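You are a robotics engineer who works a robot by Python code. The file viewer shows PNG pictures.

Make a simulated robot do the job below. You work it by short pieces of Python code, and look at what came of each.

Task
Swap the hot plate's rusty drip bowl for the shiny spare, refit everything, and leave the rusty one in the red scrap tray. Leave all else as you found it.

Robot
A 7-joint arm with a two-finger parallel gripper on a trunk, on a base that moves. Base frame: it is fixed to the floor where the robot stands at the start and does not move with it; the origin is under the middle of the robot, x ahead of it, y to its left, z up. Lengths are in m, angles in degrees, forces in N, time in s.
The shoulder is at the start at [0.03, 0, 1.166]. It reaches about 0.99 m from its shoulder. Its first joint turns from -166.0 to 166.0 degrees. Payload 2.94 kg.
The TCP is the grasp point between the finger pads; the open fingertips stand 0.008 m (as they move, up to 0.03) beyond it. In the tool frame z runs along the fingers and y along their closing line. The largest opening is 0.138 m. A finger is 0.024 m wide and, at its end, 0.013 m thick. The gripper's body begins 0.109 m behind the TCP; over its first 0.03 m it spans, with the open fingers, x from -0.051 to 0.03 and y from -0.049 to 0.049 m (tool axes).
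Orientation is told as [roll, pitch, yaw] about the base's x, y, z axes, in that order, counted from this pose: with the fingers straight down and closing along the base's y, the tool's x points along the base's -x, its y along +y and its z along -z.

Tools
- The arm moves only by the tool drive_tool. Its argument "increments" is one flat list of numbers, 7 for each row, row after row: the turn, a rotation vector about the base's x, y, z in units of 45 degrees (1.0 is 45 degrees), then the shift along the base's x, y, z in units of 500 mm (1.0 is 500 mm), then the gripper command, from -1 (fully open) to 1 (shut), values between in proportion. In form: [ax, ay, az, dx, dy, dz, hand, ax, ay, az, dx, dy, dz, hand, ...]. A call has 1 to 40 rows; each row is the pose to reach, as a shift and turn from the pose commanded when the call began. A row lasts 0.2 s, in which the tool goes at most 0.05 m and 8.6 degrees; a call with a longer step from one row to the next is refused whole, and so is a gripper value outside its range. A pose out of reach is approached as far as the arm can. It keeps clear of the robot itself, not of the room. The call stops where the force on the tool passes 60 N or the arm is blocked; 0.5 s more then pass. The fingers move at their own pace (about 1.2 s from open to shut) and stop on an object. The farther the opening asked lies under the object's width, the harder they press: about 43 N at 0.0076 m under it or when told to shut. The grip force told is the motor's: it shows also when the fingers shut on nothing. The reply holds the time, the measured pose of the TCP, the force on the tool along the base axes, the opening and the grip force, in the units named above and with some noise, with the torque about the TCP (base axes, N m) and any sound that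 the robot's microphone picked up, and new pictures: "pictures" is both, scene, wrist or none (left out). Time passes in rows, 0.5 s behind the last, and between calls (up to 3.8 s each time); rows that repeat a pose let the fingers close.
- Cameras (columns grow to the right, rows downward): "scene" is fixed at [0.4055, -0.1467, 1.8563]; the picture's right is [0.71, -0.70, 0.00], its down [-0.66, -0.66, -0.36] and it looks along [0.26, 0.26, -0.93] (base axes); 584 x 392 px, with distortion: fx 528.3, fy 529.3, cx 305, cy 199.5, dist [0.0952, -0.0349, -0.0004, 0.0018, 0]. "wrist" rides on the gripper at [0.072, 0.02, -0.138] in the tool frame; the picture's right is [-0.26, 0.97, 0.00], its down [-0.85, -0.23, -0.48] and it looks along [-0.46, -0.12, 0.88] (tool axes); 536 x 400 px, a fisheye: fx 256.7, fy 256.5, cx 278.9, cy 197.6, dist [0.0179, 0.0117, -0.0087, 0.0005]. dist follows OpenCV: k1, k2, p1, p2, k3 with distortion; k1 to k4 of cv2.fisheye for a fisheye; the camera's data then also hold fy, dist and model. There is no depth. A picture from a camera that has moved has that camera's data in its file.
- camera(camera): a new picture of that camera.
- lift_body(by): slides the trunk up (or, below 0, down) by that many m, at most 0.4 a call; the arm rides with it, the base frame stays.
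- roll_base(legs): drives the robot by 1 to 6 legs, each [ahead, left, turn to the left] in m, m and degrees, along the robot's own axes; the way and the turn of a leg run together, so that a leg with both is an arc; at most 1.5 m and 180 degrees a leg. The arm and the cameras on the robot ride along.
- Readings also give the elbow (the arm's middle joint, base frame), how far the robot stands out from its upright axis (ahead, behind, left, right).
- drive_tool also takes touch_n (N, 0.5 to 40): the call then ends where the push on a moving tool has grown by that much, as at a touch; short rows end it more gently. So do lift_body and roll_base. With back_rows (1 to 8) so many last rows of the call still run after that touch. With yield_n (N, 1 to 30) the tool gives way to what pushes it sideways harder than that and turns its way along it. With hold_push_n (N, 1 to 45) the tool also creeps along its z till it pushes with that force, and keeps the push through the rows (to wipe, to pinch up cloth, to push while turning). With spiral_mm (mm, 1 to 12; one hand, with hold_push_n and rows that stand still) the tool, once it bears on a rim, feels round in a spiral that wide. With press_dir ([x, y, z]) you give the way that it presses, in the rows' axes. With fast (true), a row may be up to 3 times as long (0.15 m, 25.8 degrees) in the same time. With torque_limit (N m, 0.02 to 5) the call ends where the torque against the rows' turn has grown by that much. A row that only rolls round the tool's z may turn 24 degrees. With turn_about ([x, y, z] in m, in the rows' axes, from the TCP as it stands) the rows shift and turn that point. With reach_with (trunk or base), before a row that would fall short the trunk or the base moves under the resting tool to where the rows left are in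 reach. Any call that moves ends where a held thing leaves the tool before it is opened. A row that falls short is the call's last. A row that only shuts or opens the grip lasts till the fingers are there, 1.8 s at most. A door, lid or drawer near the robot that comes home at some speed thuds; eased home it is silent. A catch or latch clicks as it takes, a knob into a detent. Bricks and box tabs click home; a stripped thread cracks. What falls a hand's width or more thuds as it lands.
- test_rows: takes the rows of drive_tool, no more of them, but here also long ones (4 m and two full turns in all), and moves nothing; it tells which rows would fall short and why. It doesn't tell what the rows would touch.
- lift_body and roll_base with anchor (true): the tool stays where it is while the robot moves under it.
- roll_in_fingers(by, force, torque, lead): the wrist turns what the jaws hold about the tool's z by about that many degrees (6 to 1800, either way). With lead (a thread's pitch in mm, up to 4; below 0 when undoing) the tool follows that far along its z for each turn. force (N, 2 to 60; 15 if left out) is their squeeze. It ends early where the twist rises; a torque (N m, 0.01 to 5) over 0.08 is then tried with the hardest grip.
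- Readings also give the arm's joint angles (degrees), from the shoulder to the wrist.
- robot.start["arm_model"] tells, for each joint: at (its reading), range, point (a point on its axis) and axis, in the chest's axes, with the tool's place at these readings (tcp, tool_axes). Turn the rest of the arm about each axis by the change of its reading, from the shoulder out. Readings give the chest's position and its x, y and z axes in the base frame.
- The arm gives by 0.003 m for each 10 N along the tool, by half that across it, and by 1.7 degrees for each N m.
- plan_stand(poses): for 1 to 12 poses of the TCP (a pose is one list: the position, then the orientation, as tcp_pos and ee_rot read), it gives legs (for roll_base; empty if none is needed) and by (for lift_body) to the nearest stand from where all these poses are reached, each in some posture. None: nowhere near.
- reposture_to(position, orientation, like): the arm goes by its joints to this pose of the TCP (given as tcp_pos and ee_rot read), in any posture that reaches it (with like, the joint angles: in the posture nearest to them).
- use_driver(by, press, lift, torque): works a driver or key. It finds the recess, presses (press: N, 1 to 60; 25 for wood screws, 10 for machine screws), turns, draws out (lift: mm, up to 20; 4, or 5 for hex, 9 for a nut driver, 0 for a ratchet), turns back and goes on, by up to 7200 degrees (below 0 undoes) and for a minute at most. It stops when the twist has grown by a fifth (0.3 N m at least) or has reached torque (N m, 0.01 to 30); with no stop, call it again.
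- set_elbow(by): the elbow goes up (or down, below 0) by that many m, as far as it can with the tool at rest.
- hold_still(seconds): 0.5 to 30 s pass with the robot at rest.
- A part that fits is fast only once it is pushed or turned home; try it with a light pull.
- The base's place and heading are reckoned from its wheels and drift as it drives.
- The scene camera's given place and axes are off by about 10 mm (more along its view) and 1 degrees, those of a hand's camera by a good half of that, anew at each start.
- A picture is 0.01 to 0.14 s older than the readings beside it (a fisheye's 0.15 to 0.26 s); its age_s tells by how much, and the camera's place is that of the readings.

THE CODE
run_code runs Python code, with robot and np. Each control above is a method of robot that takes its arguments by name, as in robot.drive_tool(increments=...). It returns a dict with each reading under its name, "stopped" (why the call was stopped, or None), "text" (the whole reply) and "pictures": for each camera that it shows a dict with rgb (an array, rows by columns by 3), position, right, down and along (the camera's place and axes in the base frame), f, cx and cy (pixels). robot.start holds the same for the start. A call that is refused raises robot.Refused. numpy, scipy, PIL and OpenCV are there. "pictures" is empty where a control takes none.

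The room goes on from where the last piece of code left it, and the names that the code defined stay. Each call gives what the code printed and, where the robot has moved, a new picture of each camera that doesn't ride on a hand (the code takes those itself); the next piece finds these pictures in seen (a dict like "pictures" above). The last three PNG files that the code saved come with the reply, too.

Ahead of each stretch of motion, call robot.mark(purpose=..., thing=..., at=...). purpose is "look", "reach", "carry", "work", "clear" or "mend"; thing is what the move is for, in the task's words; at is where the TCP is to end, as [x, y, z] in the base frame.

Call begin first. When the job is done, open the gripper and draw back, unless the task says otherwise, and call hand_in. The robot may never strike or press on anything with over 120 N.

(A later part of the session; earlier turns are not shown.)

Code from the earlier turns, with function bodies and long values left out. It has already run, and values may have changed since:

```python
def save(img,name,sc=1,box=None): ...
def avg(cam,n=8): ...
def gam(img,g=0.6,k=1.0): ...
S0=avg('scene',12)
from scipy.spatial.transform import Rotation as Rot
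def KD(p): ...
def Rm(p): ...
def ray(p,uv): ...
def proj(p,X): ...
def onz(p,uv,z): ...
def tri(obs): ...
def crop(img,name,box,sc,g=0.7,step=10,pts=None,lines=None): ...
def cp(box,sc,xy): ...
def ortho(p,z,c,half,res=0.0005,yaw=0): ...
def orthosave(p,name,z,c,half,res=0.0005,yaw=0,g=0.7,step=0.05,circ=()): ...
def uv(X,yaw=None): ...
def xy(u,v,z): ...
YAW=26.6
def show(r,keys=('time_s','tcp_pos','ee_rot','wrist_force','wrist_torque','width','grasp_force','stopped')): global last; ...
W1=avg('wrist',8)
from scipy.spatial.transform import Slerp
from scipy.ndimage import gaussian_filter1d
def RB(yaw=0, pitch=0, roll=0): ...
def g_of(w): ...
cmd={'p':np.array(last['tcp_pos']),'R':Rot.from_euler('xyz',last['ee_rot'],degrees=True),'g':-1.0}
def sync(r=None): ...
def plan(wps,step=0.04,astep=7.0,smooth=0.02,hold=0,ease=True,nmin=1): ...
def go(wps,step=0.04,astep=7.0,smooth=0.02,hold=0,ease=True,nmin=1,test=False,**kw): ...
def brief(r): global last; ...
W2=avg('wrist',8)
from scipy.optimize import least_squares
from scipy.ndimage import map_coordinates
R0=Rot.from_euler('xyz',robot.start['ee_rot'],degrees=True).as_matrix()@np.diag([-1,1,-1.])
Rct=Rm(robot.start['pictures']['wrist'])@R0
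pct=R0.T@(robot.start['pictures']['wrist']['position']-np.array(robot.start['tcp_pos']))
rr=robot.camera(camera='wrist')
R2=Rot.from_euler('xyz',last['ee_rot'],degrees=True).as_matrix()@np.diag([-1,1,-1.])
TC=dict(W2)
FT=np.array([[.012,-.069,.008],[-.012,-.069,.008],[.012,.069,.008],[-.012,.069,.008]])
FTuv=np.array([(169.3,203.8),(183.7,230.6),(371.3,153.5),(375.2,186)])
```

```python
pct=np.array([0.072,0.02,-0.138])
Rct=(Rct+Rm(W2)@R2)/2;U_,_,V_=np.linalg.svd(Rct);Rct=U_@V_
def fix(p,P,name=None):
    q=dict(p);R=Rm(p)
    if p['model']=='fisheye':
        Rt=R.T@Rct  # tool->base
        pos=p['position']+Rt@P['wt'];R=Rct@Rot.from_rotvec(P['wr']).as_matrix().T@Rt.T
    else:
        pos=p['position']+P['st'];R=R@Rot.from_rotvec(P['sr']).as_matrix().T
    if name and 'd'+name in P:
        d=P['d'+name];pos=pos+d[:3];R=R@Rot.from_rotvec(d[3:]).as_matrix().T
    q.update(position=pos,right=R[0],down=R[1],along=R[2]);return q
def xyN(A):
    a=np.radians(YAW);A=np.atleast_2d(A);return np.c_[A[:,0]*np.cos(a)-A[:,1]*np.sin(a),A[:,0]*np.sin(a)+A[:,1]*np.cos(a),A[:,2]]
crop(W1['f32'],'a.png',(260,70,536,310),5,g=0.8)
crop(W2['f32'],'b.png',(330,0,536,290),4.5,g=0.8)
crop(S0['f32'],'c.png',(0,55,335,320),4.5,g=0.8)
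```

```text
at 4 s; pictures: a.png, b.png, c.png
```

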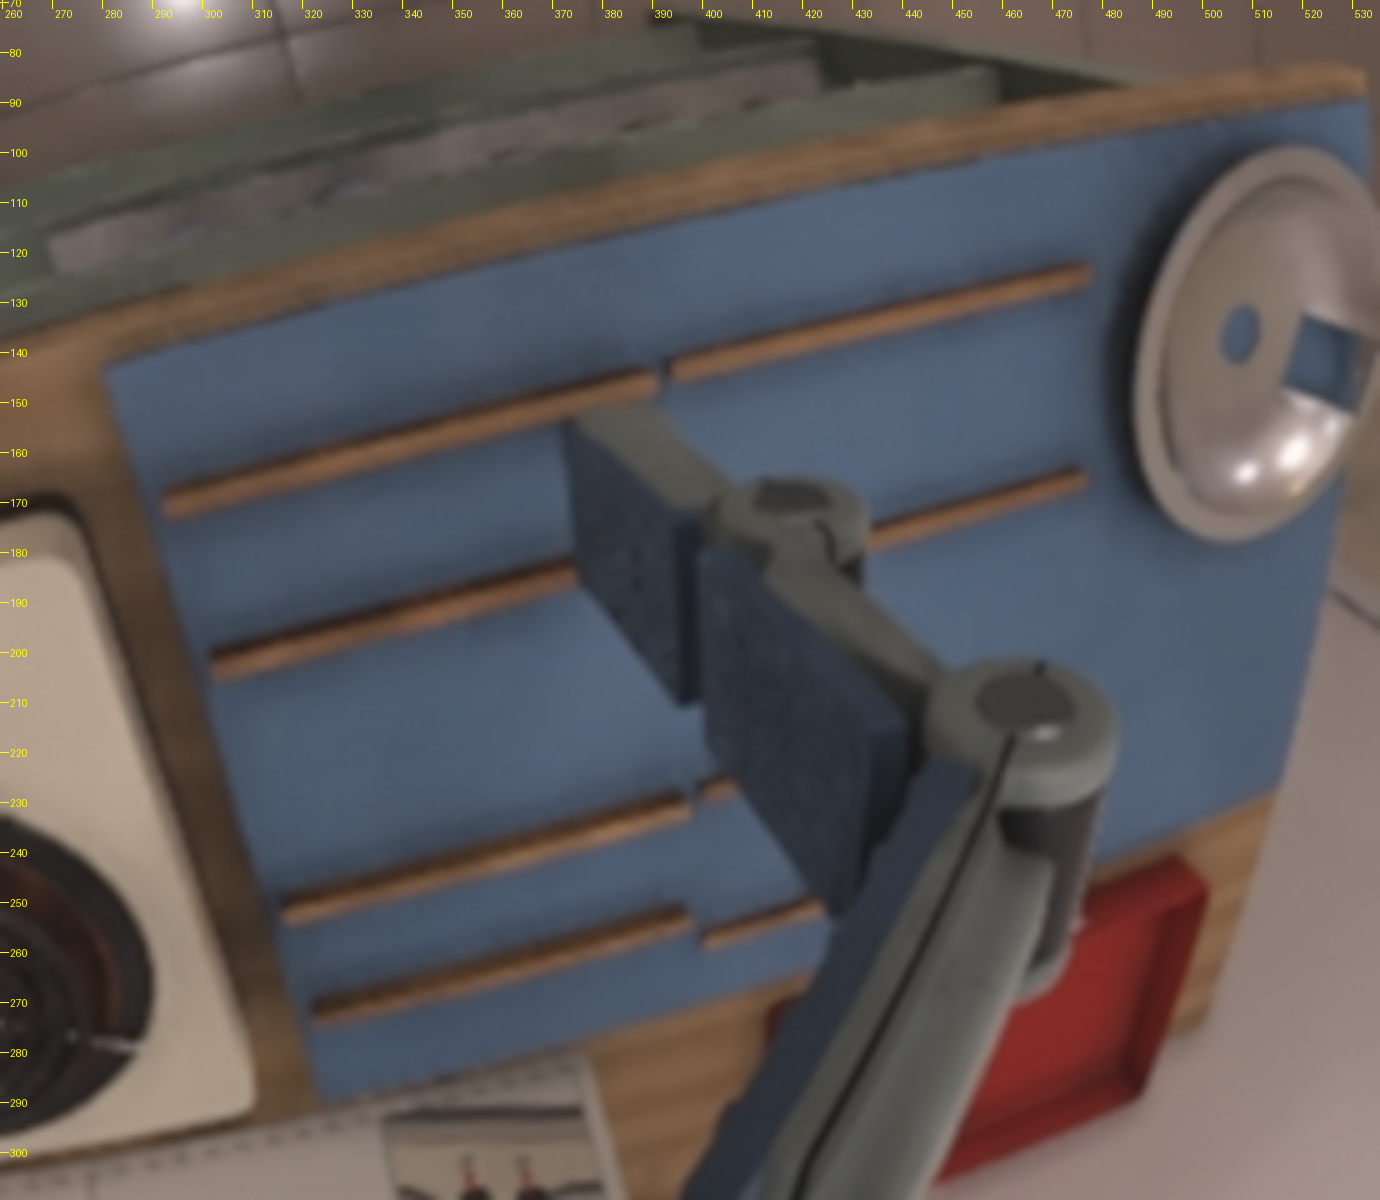

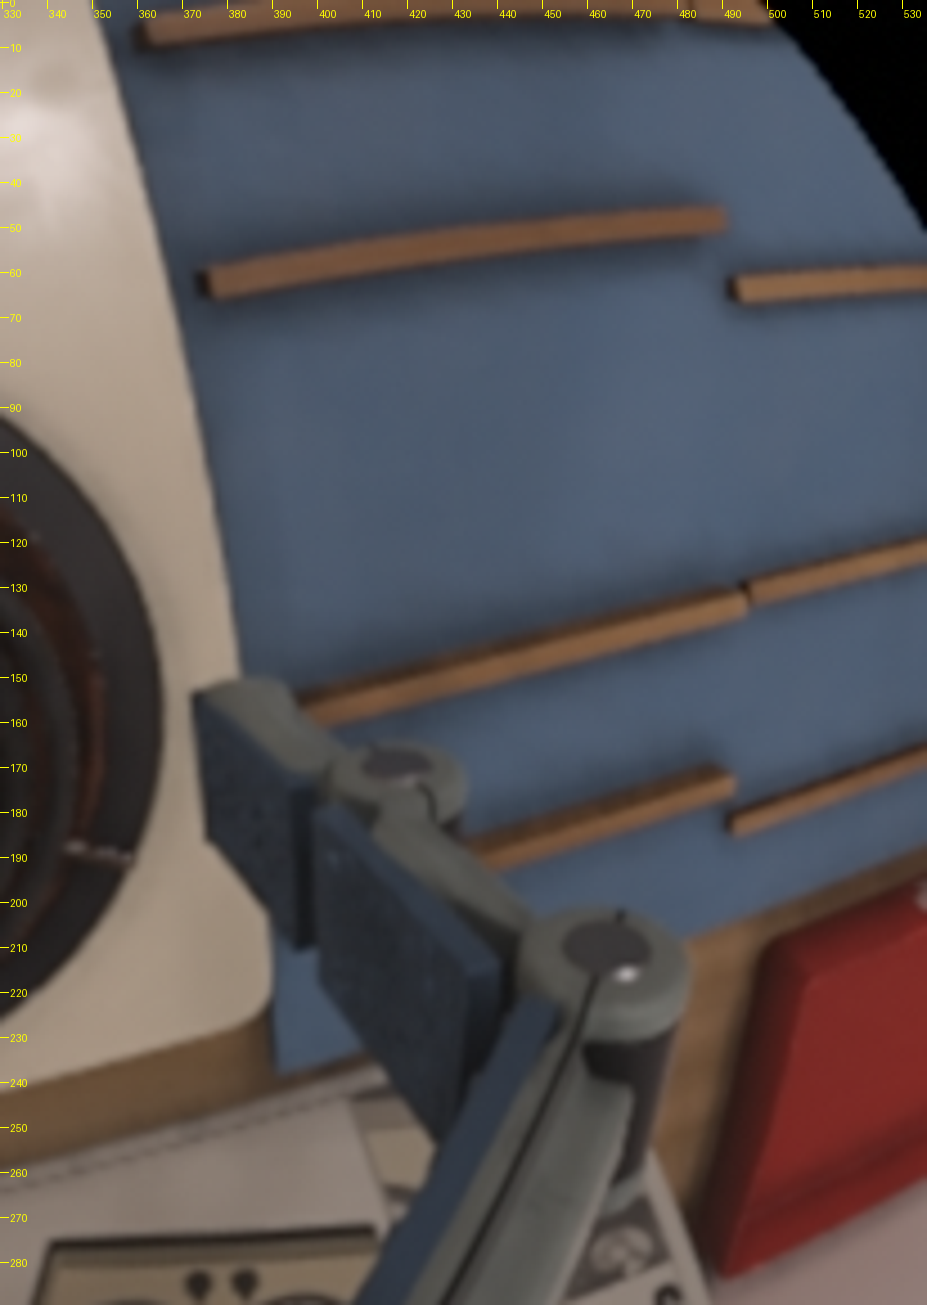

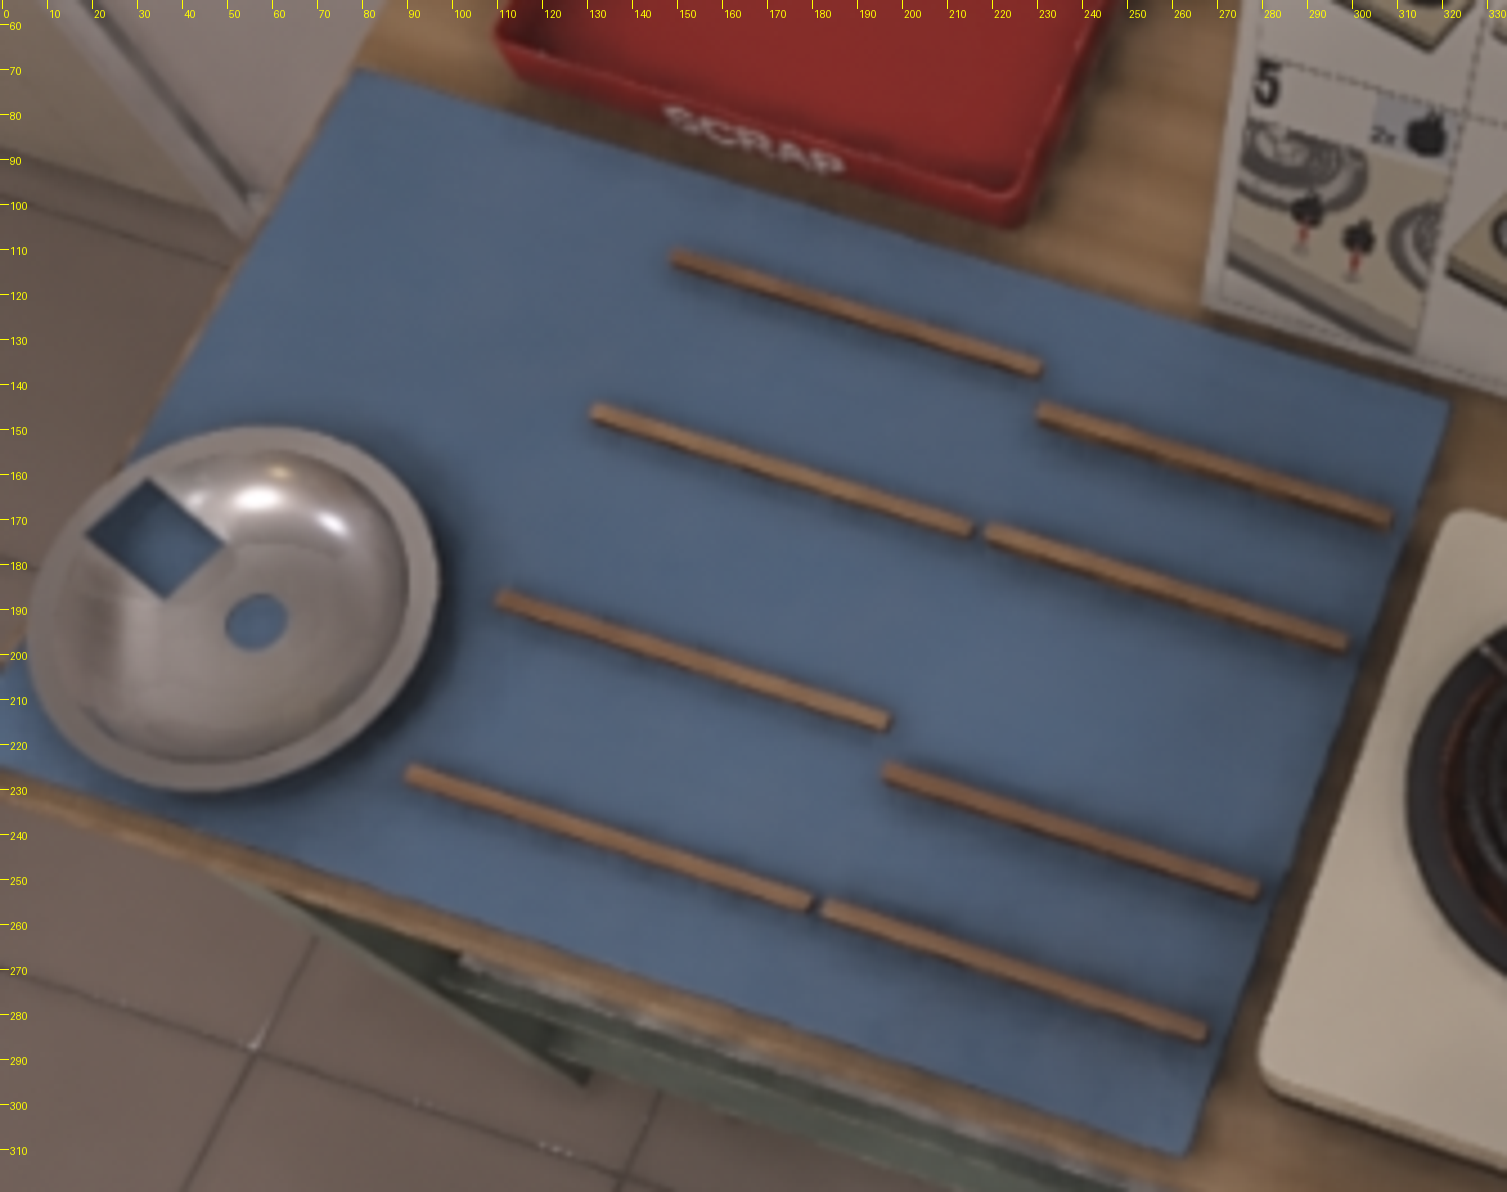

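```python
V={'S0':S0,'W1':W1,'W2':W2}
a=lambda x,y:cp((260,70),5,(x,y));b=lambda x,y:cp((330,0),4.5,(x,y));c=lambda x,y:cp((0,55),4.5,(x,y))
PTS={ # name:(zgroup,{view:uv})
'm1':('zm',{'W1':a(102,368),'S0':c(1186,1159)}),
'm2':('zm',{'W1':a(324,1107),'S0':c(1451,403),'W2':b(276,1075)}),
'm3':('zm',{'W1':a(1277,789),'S0':c(355,66)}),
'a1':('za',{'W1':a(164,508),'S0':c(1206,1034),'W2':b(147,33)}),
'a2':('za',{'W1':a(657,383),'S0':c(822,906)}),
'a3':('za',{'W1':a(211,671),'S0':c(1259,890),'W2':b(210,284)}),
'a4':('za',{'S0':c(883,769),'W2':b(727,217)}),
'a5':('za',{'W1':a(284,917),'S0':c(1348,642)}),
'a6':('za',{'W1':a(691,808),'S0':c(986,530),'W2':b(747,605)}),
'a7':('za',{'W1':a(314,1020),'S0':c(1391,518)}),
'a8':('za',{'W1':a(692,919),'S0':c(1037,409),'W2':b(735,783)}),
'b1':('zb',{'W1':a(672,372),'S0':c(811,904)}),
'b2':('zb',{'W1':a(1091,273),'S0':c(405,771)}),
'b3':('zb',{'S0':c(889,722),'W2':b(738,290)}),
'b4':('zb',{'W1':a(1087,478),'S0':c(496,596)}),
'b5':('zb',{'W1':a(702,797),'S0':c(973,529),'W2':b(751,596)}),
'b6':('zb',{'W1':a(703,944),'S0':c(1041,368),'W2':b(731,828)}),
'hub':('zh',{'W1':(241.3,272.7),'W2':(276.3,174.3),'S0':cp((300,175),8,(491,443))}),
'hole':('zo',{'W1':a(1240,334),'S0':c(256,621.5)}),
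'win1':('zw',{'W1':a(1304,310),'S0':c(165,600)}),
'win2':('zw',{'W1':a(1282,387),'S0':c(226,545)}),
}
P={'wt':np.zeros(3),'wr':np.zeros(3),'st':np.zeros(3),'sr':np.zeros(3),'dW1':np.zeros(6),'dW2':np.zeros(6)}
for k,(g,o) in PTS.items():
    X=uv(tri([(V[n],q) for n,q in o.items()])[0])[0];P[k]=X[:2];P[g]=X[2:]
P['ringL']=np.array([0.633,-0.317]);P['ringR']=np.array([0.633,-0.55]);P['zr']=np.array([0.87]);P['rr']=np.array([0.093])
P['spare']=np.array([0.537,0.325,0.82,0.09])
EDG={}
def circ(c,r,z,n=120,a0=0,a1=360):
    t=np.radians(np.linspace(a0,a1,n));return xyN(np.c_[c[0]+r*np.cos(t),c[1]+r*np.sin(t),np.full(n,z)])
def edges(p,X,sign=1,rng=4,thr=6,chan=None):
    img=p['f32'].mean(2) if chan is None else p['f32']@np.array(chan,float)
    q=proj(p,X);t=np.gradient(q,axis=0);n=np.c_[t[:,1],-t[:,0]];n/=np.linalg.norm(n,axis=1,keepdims=True)
    if np.sum(n*(q-q.mean(0)))<0:n=-n
    s=np.arange(-rng-1,rng+1.01,0.1);out=[]
    for qi,ni in zip(q,n):
        if not(5<qi[0]<img.shape[1]-5 and 5<qi[1]<img.shape[0]-5):continue
        L=qi+s[:,None]*ni;v=map_coordinates(img,[L[:,1],L[:,0]],order=1);g=gaussian_filter1d(v,6,order=1)*10
        g=np.abs(g) if sign==0 else g*sign
        i=np.argmax(g[10:-10])+10
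        if g[i]>thr and 10<i<len(s)-11: out.append(L[i])
    return np.array(out).reshape(-1,2)
def cdef(P,k):
    return (P[k],P['rr'][0],P['zr'][0]) if k in('ringL','ringR') else (P[k][:2],P[k][3],P[k][2])
def resid(P,det=False):
    F={n:fix(p,P,n) for n,p in V.items()};r={}
    r['prior']=np.r_[P['wt']/0.005,P['wr']/0.01,P['st']/0.015,P['sr']/0.02]
    for n in V:
        if 'd'+n in P:r['d'+n]=P['d'+n]/np.r_[[0.0007]*3,[0.0015]*3]
    for k,(g,o) in PTS.items():
        X=xyN(np.r_[P[k],P[g]]);r[k]=np.concatenate([(proj(F[n],X)[0]-q)/0.5 for n,q in o.items()])
    T=dict(TC);R=Rct@Rot.from_rotvec(P['wr']).as_matrix().T;T.update(position=pct+P['wt'],right=R[0],down=R[1],along=R[2])
    r['ft']=((proj(T,FT)-FTuv)/0.8).ravel()
    for (n,k),E in EDG.items():
        c_,r_,z_=cdef(P,k);X=onz(F[n],E,z_);d=np.linalg.norm(X-F[n]['position'],axis=1)
        r[n+k]=(np.linalg.norm(uv(X)[:,:2]-c_,axis=1)-r_)/d*F[n]['f']/0.7
    return r if det else np.concatenate(list(r.values()))
def solve():
    ks=list(P);sz=np.cumsum([0]+[len(P[k]) for k in ks]);un=lambda x:{k:x[sz[i]:sz[i+1]] for i,k in enumerate(ks)}
    s=least_squares(lambda x:resid(un(x)),np.concatenate([P[k] for k in ks]),loss='soft_l1',x_scale=0.01,max_nfev=40)
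    P.update(un(s.x));return un(np.sqrt(np.diag(np.linalg.pinv(s.jac.T@s.jac))))
sd=solve()
for it,rng in enumerate((5,2)):
    for n,k,a0,a1,sg in (('S0','ringL',0,360,1),('S0','ringR',0,360,1),('W1','ringL',0,360,1),('W2','ringL',0,360,1),('W2','ringR',70,330,1)):
        EDG[n,k]=edges(fix(V[n],P,n),circ(*cdef(P,k),60,a0,a1),sg,rng)
    for n in('S0','W1'): EDG[n,'spare']=edges(fix(V[n],P,n),circ(*cdef(P,'spare'),50,125,415),-1,rng,3,(1,0,-0.7))
    sd=solve()
for k in P: print(k,P[k],sd[k])
print({k:round(float(np.sqrt(np.mean(v**2))),2) for k,v in resid(P,True).items()})
```

```text
wt [0.0013 0.0044 0.    ] [0.0007 0.0006 0.0007]
wr [-0.0082 -0.0015 -0.0065] [0.0025 0.0036 0.0039]
st [ 0.0071 -0.011  -0.0044] [0.0071 0.0063 0.005 ]
sr [0.0021 0.0031 0.028 ] [0.0063 0.007  0.0044]
dW1 [-0.      0.0006 -0.      0.0003 -0.0001  0.0005] [0.0007 0.001  0.0007 0.0014 0.0014 0.0014]
dW2 [-0.     -0.0006  0.     -0.0003  0.     -0.    ] [0.0007 0.0009 0.0007 0.0014 0.0014 0.0014]
m1 [ 0.4318 -0.1838] [0.0014 0.0013]
zm [0.8022] [0.0035]
m2 [ 0.8194 -0.1704] [0.0035 0.0019]
m3 [0.8048 0.4248] [0.0045 0.0053]
a1 [ 0.4838 -0.1743] [0.0013 0.0011]
za [0.8147] [0.002]
a2 [0.4783 0.0082] [0.0017 0.0018]
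a3 [ 0.5517 -0.1726] [0.0013 0.0011]
a4 [0.5454 0.0108] [0.0018 0.002 ]
a5 [ 0.6779 -0.1679] [0.0021 0.0014]
a6 [0.6726 0.015 ] [0.0022 0.0019]
a7 [ 0.7445 -0.165 ] [0.0024 0.0016]
a8 [0.7398 0.017 ] [0.0025 0.0021]
b1 [0.4778 0.0158] [0.0017 0.0018]
zb [0.8096] [0.0023]
b2 [0.4719 0.2147] [0.0023 0.0029]
b3 [0.5687 0.0187] [0.0018 0.002 ]
b4 [0.5633 0.2177] [0.0025 0.0029]
b5 [0.6723 0.0224] [0.0022 0.002 ]
b6 [0.7631 0.025 ] [0.0028 0.0022]
hub [ 0.6329 -0.313 ] [0.0018 0.0011]
zh [0.879] [0.0029]
hole [0.5147 0.3172] [0.0031 0.005 ]
zo [0.8047] [0.005]
win1 [0.5083 0.3584] [0.0032 0.0049]
zw [0.8096] [0.0042]
win2 [0.5432 0.3467] [0.0032 0.0048]
ringL [ 0.5905 -0.2785] [0.0015 0.0012]
ringR [ 0.6168 -0.5759] [0.0027 0.0023]
zr [0.9228] [0.0019]
rr [0.1281] [0.0009]
spare [0.5678 0.3627 0.8287 0.0355] [0.0033 0.0063 0.0038 0.0025]
{'prior': 0.63, 'dW1': 0.4, 'dW2': 0.35, 'm1': 0.48, 'm2': 0.82, 'm3': 0.76, 'a1': 0.71, 'a2': 0.53, 'a3': 0.28, 'a4': 0.47, 'a5': 0.16, 'a6': 0.39, 'a7': 0.3, 'a8': 0.26, 'b1': 0.24, 'b2': 0.17, 'b3': 0.21, 'b4': 0.19, 'b5': 0.27, 'b6': 0.44, 'hub': 0.36, 'hole': 0.06, 'win1': 0.46, 'win2': 0.09, 'ft': 0.51, 'S0ringL': 1.54, 'S0ringR': 0.57, 'W1ringL': 1.75, 'W2ringL': 1.88, 'W2ringR': 2.54, 'S0spare': 1.55, 'W1spare': 2.16}
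at 4 s; pictures: none, as the robot has not moved
```

```python
P['ringL']=np.array([0.633,-0.313]);P['ringR']=np.array([0.640,-0.545]);P['zr']=np.array([0.871]);P['rr']=np.array([0.093])
P['spare']=np.array([0.515,0.317,0.83,0.089])
for it,rng in enumerate((4,2,1.5)):
    for n,k,a0,a1,sg in (('S0','ringL',0,360,1),('S0','ringR',0,360,1),('W1','ringL',0,360,1),('W2','ringL',0,360,1),('W2','ringR',90,330,1)):
        EDG[n,k]=edges(fix(V[n],P,n),circ(*cdef(P,k),60,a0,a1),sg,rng)
    for n in('S0','W1'): EDG[n,'spare']=edges(fix(V[n],P,n),circ(*cdef(P,'spare'),50,135,405),-1,rng,3,(1,0,-0.7))
    sd=solve()
def rep(ks=None):
    for k in ks or [k for k in P if k not in PTS or k=='hub']: print(k,P[k],sd[k])
    print({k:round(float(np.sqrt(np.mean(v**2))),2) for k,v in resid(P,True).items()})
rep()
print('bench yaw',YAW+np.degrees(np.arctan2(P['a1'][0]-P['b2'][0],P['b2'][1]-P['a1'][1])))
for n,f in(('W2','a'),('W1','b'),('S0','c')):
    orthosave(fix(V[n],P,n),f+'.png',0.881,xy(*P['ringL'],0),(0.105,0.105),0.0002,yaw=28.3,g=0.55,step=0.01)
```

```text
wt [ 0.0008  0.0045 -0.0002] [0.0006 0.0006 0.0007]
wr [-0.0074  0.002  -0.0076] [0.0018 0.0027 0.0042]
st [ 0.0069 -0.0016 -0.0049] [0.0044 0.0042 0.0036]
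sr [-0.0068  0.0021  0.031 ] [0.0039 0.0044 0.0044]
dW1 [ 0.0001  0.0008  0.0003 -0.0006 -0.0015  0.0012] [0.0007 0.0011 0.0007 0.0014 0.002  0.0016]
dW2 [-0.0001 -0.0008 -0.0003  0.0005  0.0015 -0.0004] [0.0007 0.0011 0.0007 0.0014 0.002  0.0014]
zm [0.802] [0.0036]
za [0.8155] [0.002]
zb [0.8105] [0.0022]
hub [ 0.6317 -0.3125] [0.0017 0.0013]
zh [0.8806] [0.0027]
zo [0.8084] [0.0047]
zw [0.8133] [0.0039]
ringL [ 0.6323 -0.3124] [0.0013 0.0012]
ringR [ 0.6403 -0.5472] [0.0018 0.0019]
zr [0.8657] [0.0016]
rr [0.0944] [0.0005]
spare [0.511  0.3096 0.8332 0.089 ] [0.0027 0.0034 0.0027 0.0006]
{'prior': 0.64, 'dW1': 0.76, 'dW2': 0.68, 'm1': 0.31, 'm2': 1.08, 'm3': 0.85, 'a1': 0.47, 'a2': 0.37, 'a3': 0.43, 'a4': 0.6, 'a5': 0.31, 'a6': 0.35, 'a7': 0.47, 'a8': 0.2, 'b1': 0.4, 'b2': 0.18, 'b3': 0.13, 'b4': 0.44, 'b5': 0.15, 'b6': 0.62, 'hub': 0.33, 'hole': 0.1, 'win1': 0.6, 'win2': 0.14, 'ft': 0.6, 'S0ringL': 0.15, 'S0ringR': 0.21, 'W1ringL': 0.37, 'W2ringL': 0.23, 'W2ringR': 0.36, 'S0spare': 0.15, 'W1spare': 0.24}
bench yaw 28.527367669242995
at 4 s; pictures: a.png, b.png, c.png
```

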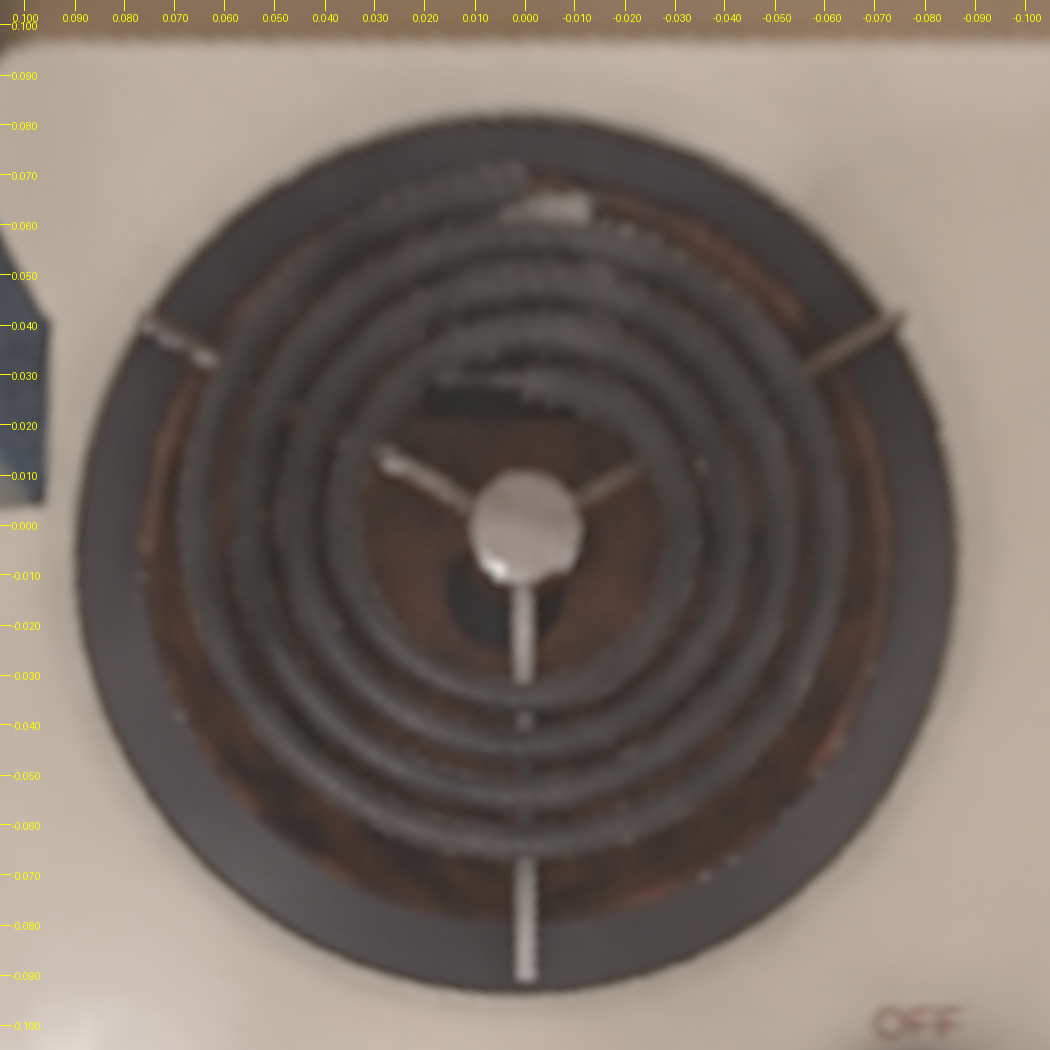

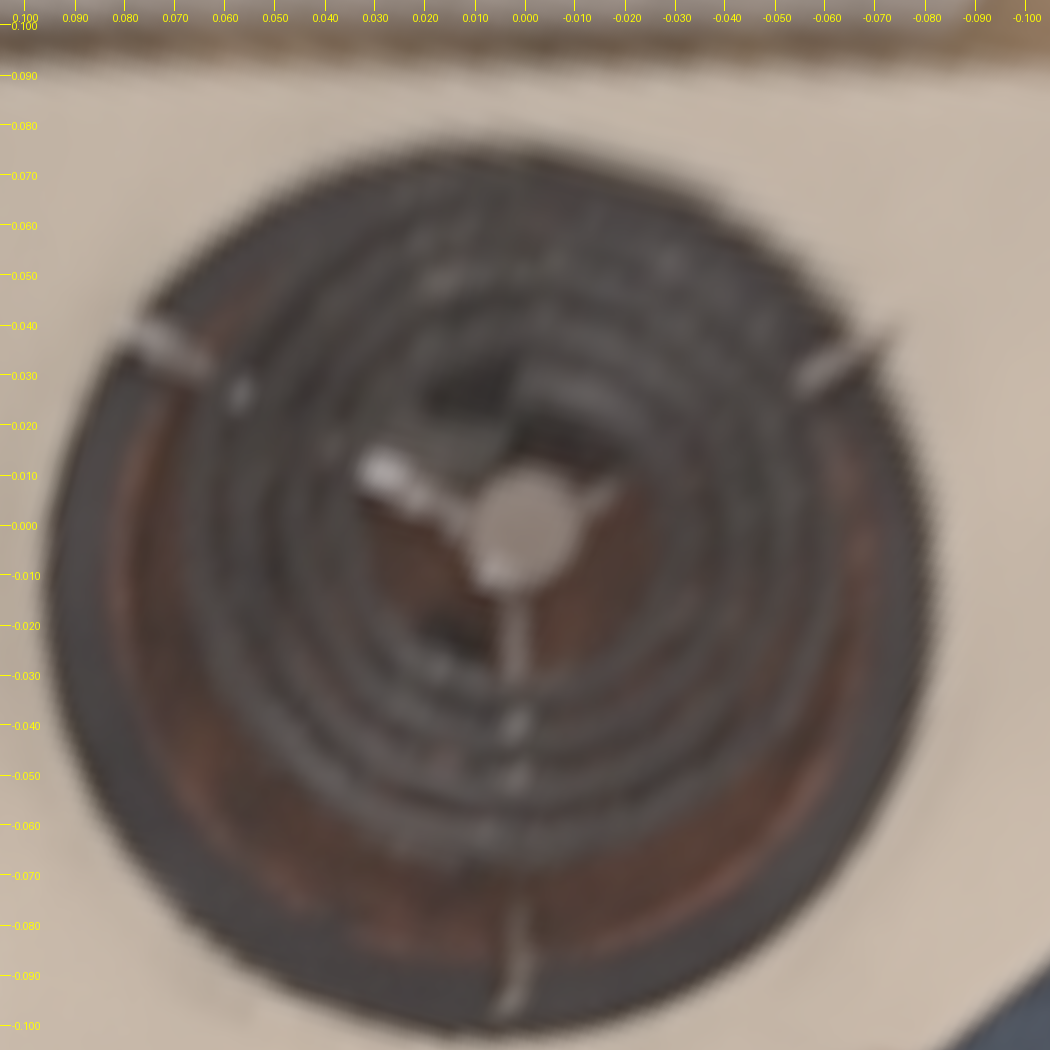

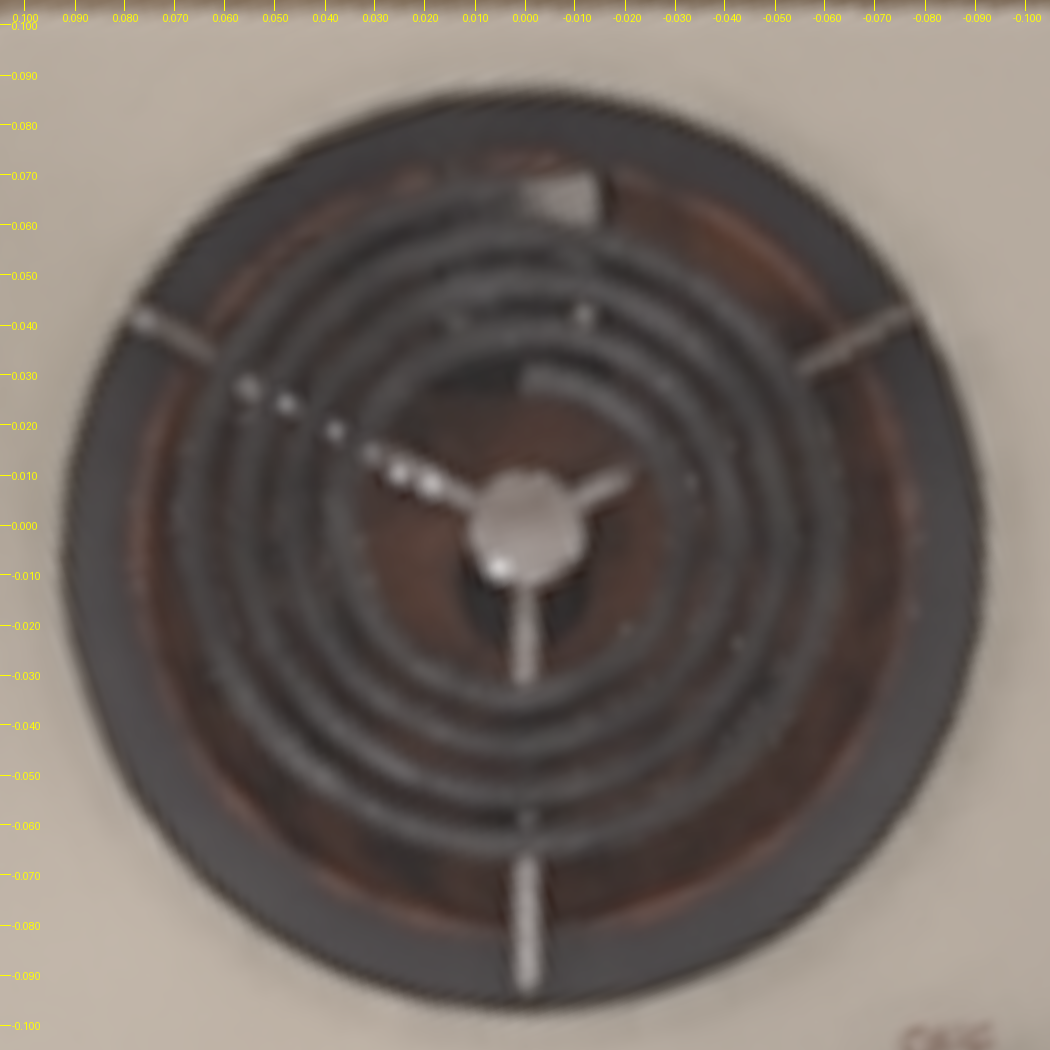

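```python
old=YAW;YAW=28.4;d=np.radians(old-YAW);M=np.array([[np.cos(d),-np.sin(d)],[np.sin(d),np.cos(d)]])
for k in list(PTS)+['ringL','ringR','spare']: P[k]=np.r_[M@P[k][:2],P[k][2:]]
print(P['ringL'],P['hub'],P['spare'])
tg=xy(P['hub'][0]+0.001,P['hub'][1]+0.0023,0.905)
robot.mark(purpose='reach',thing='left coil of the hot plate',at=[tg[0],tg[1],0.882])
go([(tg+[0,0,0.025],RB()),(tg,RB())],step=0.025,smooth=0.01)
W3=avg('wrist',8);V['W3']=W3;P['dW3']=np.zeros(6)
save(gam(W3['f32'],0.6),'a.png',2.5)
orthosave(fix(W3,P),'b.png',0.880,xy(*P['ringL'],0),(0.105,0.105),0.0002,yaw=YAW,g=0.55,step=0.01)
```

```text
[ 0.6222 -0.3321] [ 0.6215 -0.3322] [0.5205 0.2934 0.8332 0.089 ]
t 5.5 uvz [ 0.6239 -0.329   0.9046] rot [0.0, 0.2, 28.3] F(uvz) [-0.4 -0.1  0. ] T [-0.    0.01 -0.01] w 0.138 gf 0.1
    joint angles: [33.5, 52.6, -0.6, 74.0, 0.5, 53.7, -36.0] | joints allow a turn about the tool's z of: [240.0, -160.0]
at 5 s; pictures: scene, a.png, b.png
```

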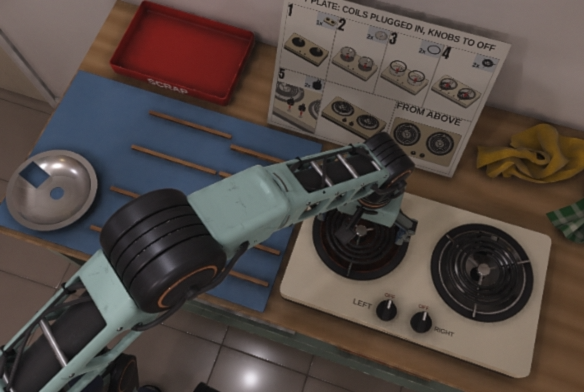

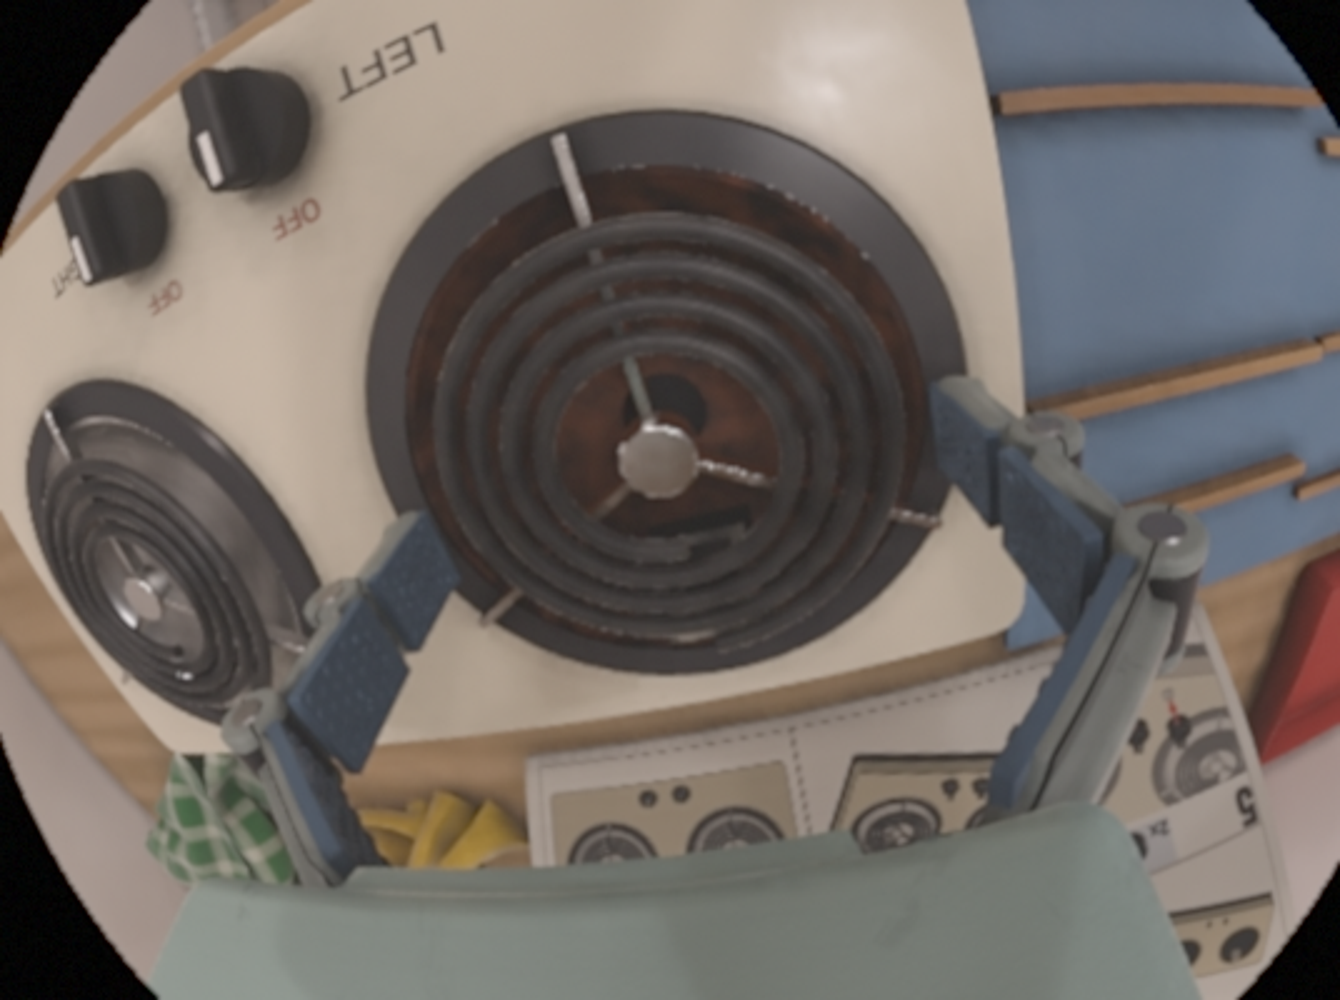

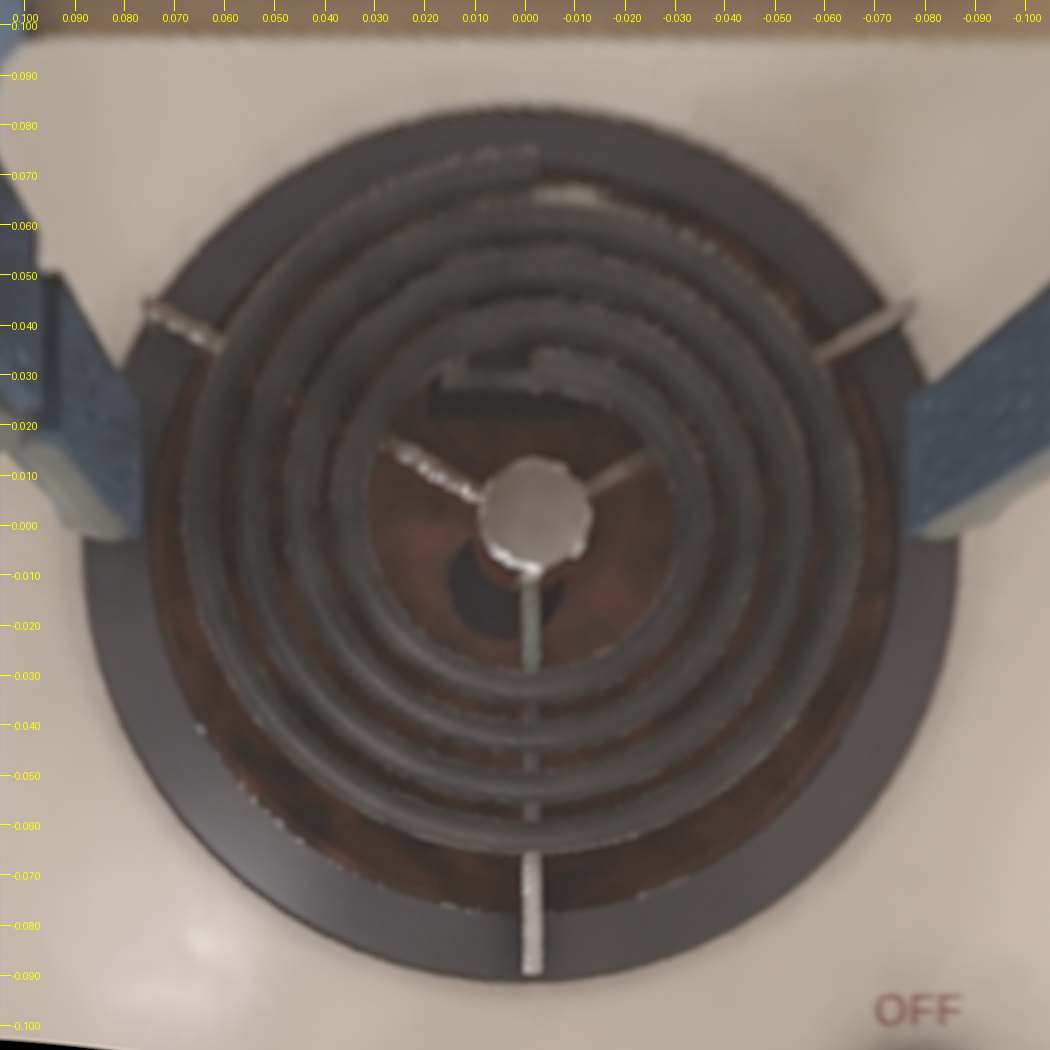

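```python
def tcp_of(p):
    Rt=Rm(p).T@Rct;return p['position']-Rt@pct,Rot.from_matrix(Rt@np.diag([-1,1,-1.])).as_euler('xyz',degrees=True)
for n in('W1','W2','W3'): t,e=tcp_of(V[n]);print(n,uv(t),e)
print('cmd',uv(cmd['p']))
def from_ortho(p,z,c,half,res,px):
    return proj(p,[np.array(c)*[1,1,0]+xy(half[0]-px[1]*res,half[1]-px[0]*res,z)])[0]
PTS['hub'][1]['W3']=from_ortho(fix(W3,P),0.88,xy(*P['ringL'],0),(.105,.105),0.0002,(535,513))
PTS['a3'][1]['W3']=cp((0,0),2.5,(1002,103));PTS['a8'][1]['W3']=cp((0,0),2.5,(1305,470));PTS['b6'][1]['W3']=cp((0,0),2.5,(1301,492));PTS['b3'][1]['W3']=cp((0,0),2.5,(1324,146))
PTS['m2'][1]['W3']=cp((0,0),2.5,(1007,650))
for rng in(4,1.5):
    F=fix(W3,P,'W3')
    EDG['W3','ringL']=np.r_[edges(F,circ(*cdef(P,'ringL'),40,95,265),1,rng),edges(F,circ(*cdef(P,'ringL'),25,-50,50),1,rng)]
    EDG['W3','ringR']=edges(F,circ(*cdef(P,'ringR'),40,90,290),1,rng)
    sd=solve()
rep()
F=fix(W3,P,'W3')
orthosave(F,'b.png',0.881,xy(*P['ringL'],0),(0.04,0.09),0.000125,yaw=YAW,g=0.5,step=0.005)
```

```text
W1 [[ 0.3782 -0.1934  1.0897]] [-0.0153  0.0685 26.5217]
W2 [[ 0.601  -0.3297  0.9732]] [ 0.0995  0.2484 26.3605]
W3 [[ 0.6252 -0.3291  0.9045]] [ 0.1826  0.2082 28.2813]
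cmd [[ 0.6225 -0.3299  0.905 ]]
wt [ 0.0007  0.0046 -0.0003] [0.0005 0.0005 0.0007]
wr [-0.0073  0.0026 -0.0064] [0.0015 0.0023 0.0037]
st [ 0.0054 -0.0039 -0.0072] [0.0043 0.004  0.0036]
sr [-0.0046 -0.0004  0.0307] [0.0038 0.0042 0.0037]
dW1 [ 0.0004  0.0006  0.0006 -0.0005 -0.0032  0.0011] [0.0008 0.0009 0.0009 0.0014 0.0023 0.0015]
dW2 [ 0.0001 -0.0016  0.0002  0.0017  0.0004 -0.0002] [0.0006 0.0008 0.0007 0.0015 0.0014 0.0011]
zm [0.8004] [0.0027]
za [0.817] [0.0018]
zb [0.8119] [0.002]
hub [ 0.6222 -0.333 ] [0.0016 0.0009]
zh [0.8815] [0.0028]
zo [0.8094] [0.0046]
zw [0.8142] [0.0038]
ringL [ 0.6222 -0.3328] [0.001  0.0008]
ringR [ 0.6227 -0.5668] [0.0014 0.0015]
zr [0.8668] [0.0015]
rr [0.0943] [0.0004]
spare [0.5211 0.2915 0.8344 0.0888] [0.0024 0.0032 0.0026 0.0005]
dW3 [-0.0005  0.0002 -0.0013 -0.0009  0.0012 -0.0002] [0.0007 0.0007 0.0008 0.0014 0.0017 0.0011]
{'prior': 0.63, 'dW1': 1.09, 'dW2': 1.08, 'dW3': 0.94, 'm1': 0.21, 'm2': 1.04, 'm3': 1.16, 'a1': 0.56, 'a2': 0.25, 'a3': 0.5, 'a4': 0.57, 'a5': 0.39, 'a6': 0.32, 'a7': 0.55, 'a8': 0.7, 'b1': 0.5, 'b2': 0.19, 'b3': 0.42, 'b4': 0.4, 'b5': 0.11, 'b6': 1.13, 'hub': 0.76, 'hole': 0.08, 'win1': 0.57, 'win2': 0.11, 'ft': 0.54, 'S0ringL': 0.2, 'S0ringR': 0.32, 'W1ringL': 0.37, 'W2ringL': 0.24, 'W2ringR': 0.29, 'S0spare': 0.15, 'W1spare': 0.24, 'W3ringL': 0.26, 'W3ringR': 0.56}
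at 5 s; pictures: b.png
```

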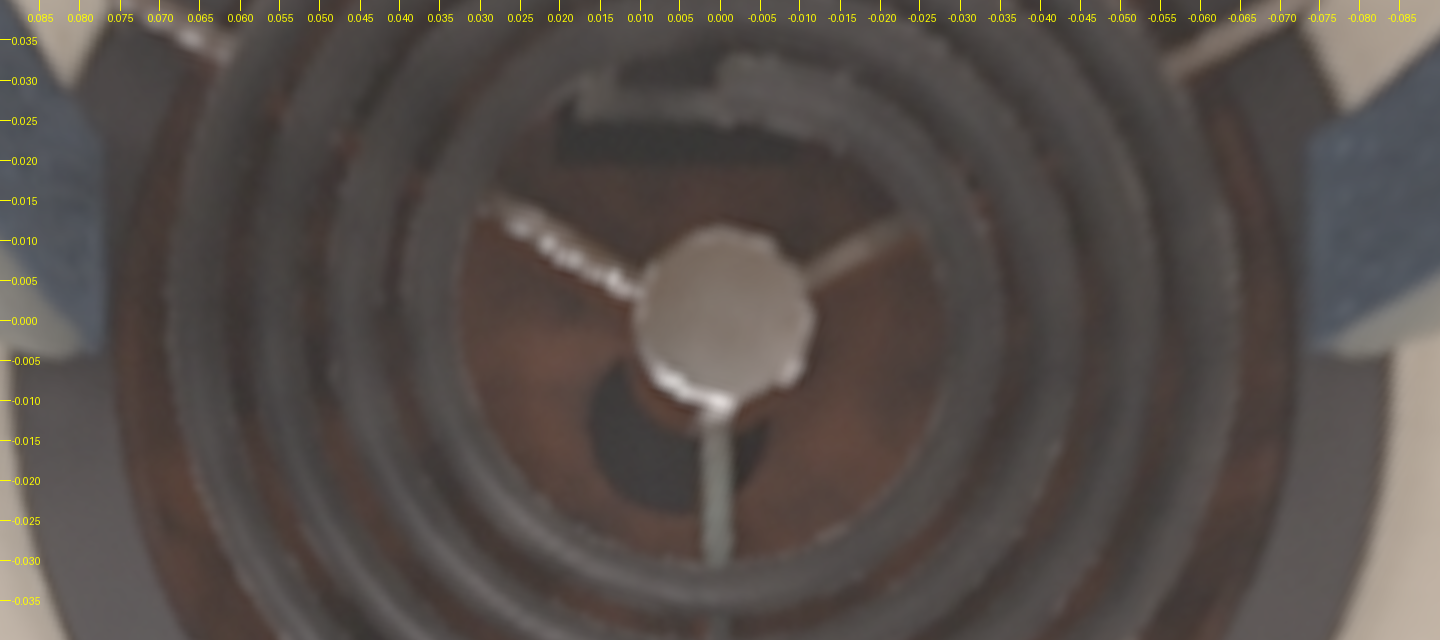

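```python
p0=cmd['p']+xy(0,-0.0018,0)
r=go([(p0+[0,0,-0.007],),(p0+[0,0,-0.022],)],step=0.006,smooth=0.002,touch_n=4)
W4=avg('wrist',6)
save(gam(W4['f32'],0.6),'a.png',2.5)
```

```text
t 6.9 uvz [ 0.6223 -0.331   0.8957] rot [-0.1, 0.2, 28.3] F(uvz) [0.  0.2 0.2] T [-0.02  0.02  0.02] w 0.138 gf 0.0
    joint angles: [33.7, 53.4, -0.6, 74.0, 0.5, 52.7, -36.2] | joints allow a turn about the tool's z of: [240.0, -160.0] | heard: pop | stopped in row 5: the force on the tool changed by as much as was asked; the commanded pose now lies on the row's line, as far along as the tool got
at 7 s; pictures: scene, a.png
```

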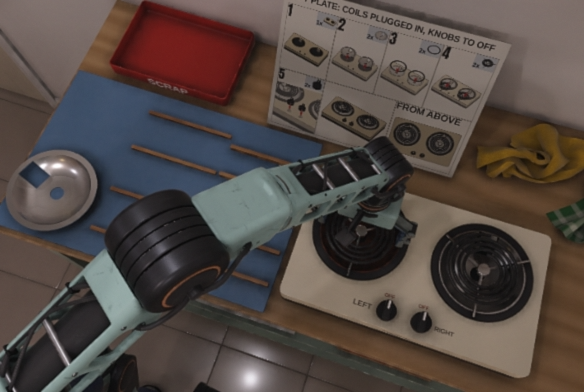

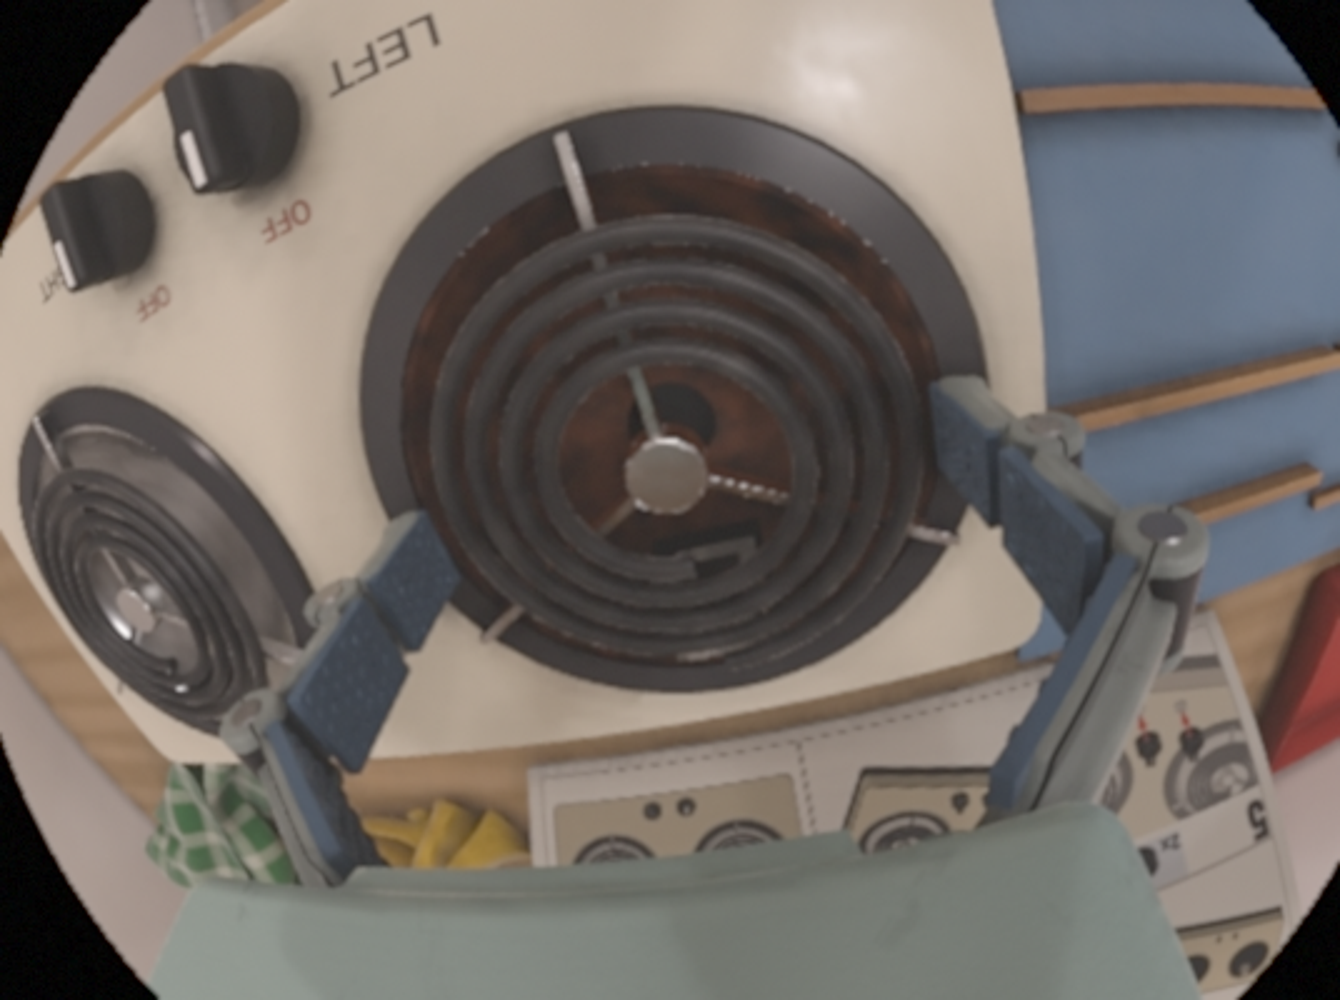

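```python
V['W4']=W4;P['dW4']=np.zeros(6)
t,e=tcp_of(W4);print(uv(t),e)
for rng in(4,1.5):
    F=fix(W4,P,'W4')
    EDG['W4','ringL']=np.r_[edges(F,circ(*cdef(P,'ringL'),40,100,260),1,rng),edges(F,circ(*cdef(P,'ringL'),25,-50,50),1,rng)]
    EDG['W4','ringR']=edges(F,circ(*cdef(P,'ringR'),40,90,290),1,rng)
    sd=solve()
rep(['dW3','dW4','ringL','zr'])
for n,f in(('W3','a'),('W4','b')):
    orthosave(fix(V[n],P,n),f+'.png',0.881,xy(*P['ringL'],0),(0.105,0.105),0.00018,yaw=YAW,g=0.5,step=0.01)
S=avg('scene',8);crop(S['f32'],'c.png',(300,170,440,295),8,g=0.55)
```

```text
[[ 0.6234 -0.3326  0.8957]] [ 0.045   0.2772 28.2036]
dW3 [-0.0005 -0.0004 -0.0005  0.0001  0.0014 -0.0005] [0.0005 0.0008 0.0007 0.0012 0.0017 0.0011]
dW4 [-0.0001  0.0014 -0.0012 -0.0028  0.0002  0.0004] [0.0005 0.0008 0.0007 0.0015 0.0013 0.0011]
ringL [ 0.6219 -0.3332] [0.0008 0.0008]
zr [0.868] [0.0014]
{'prior': 0.61, 'dW1': 1.23, 'dW2': 1.66, 'dW3': 0.63, 'dW4': 1.35, 'm1': 0.22, 'm2': 1.05, 'm3': 1.15, 'a1': 0.6, 'a2': 0.2, 'a3': 0.52, 'a4': 0.57, 'a5': 0.41, 'a6': 0.34, 'a7': 0.56, 'a8': 0.73, 'b1': 0.54, 'b2': 0.17, 'b3': 0.39, 'b4': 0.36, 'b5': 0.12, 'b6': 1.12, 'hub': 0.78, 'hole': 0.08, 'win1': 0.55, 'win2': 0.1, 'ft': 0.51, 'S0ringL': 0.24, 'S0ringR': 0.38, 'W1ringL': 0.38, 'W2ringL': 0.28, 'W2ringR': 0.3, 'S0spare': 0.16, 'W1spare': 0.25, 'W3ringL': 0.2, 'W3ringR': 0.47, 'W4ringL': 0.27, 'W4ringR': 0.42}
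at 7 s; pictures: a.png, b.png, c.png
```

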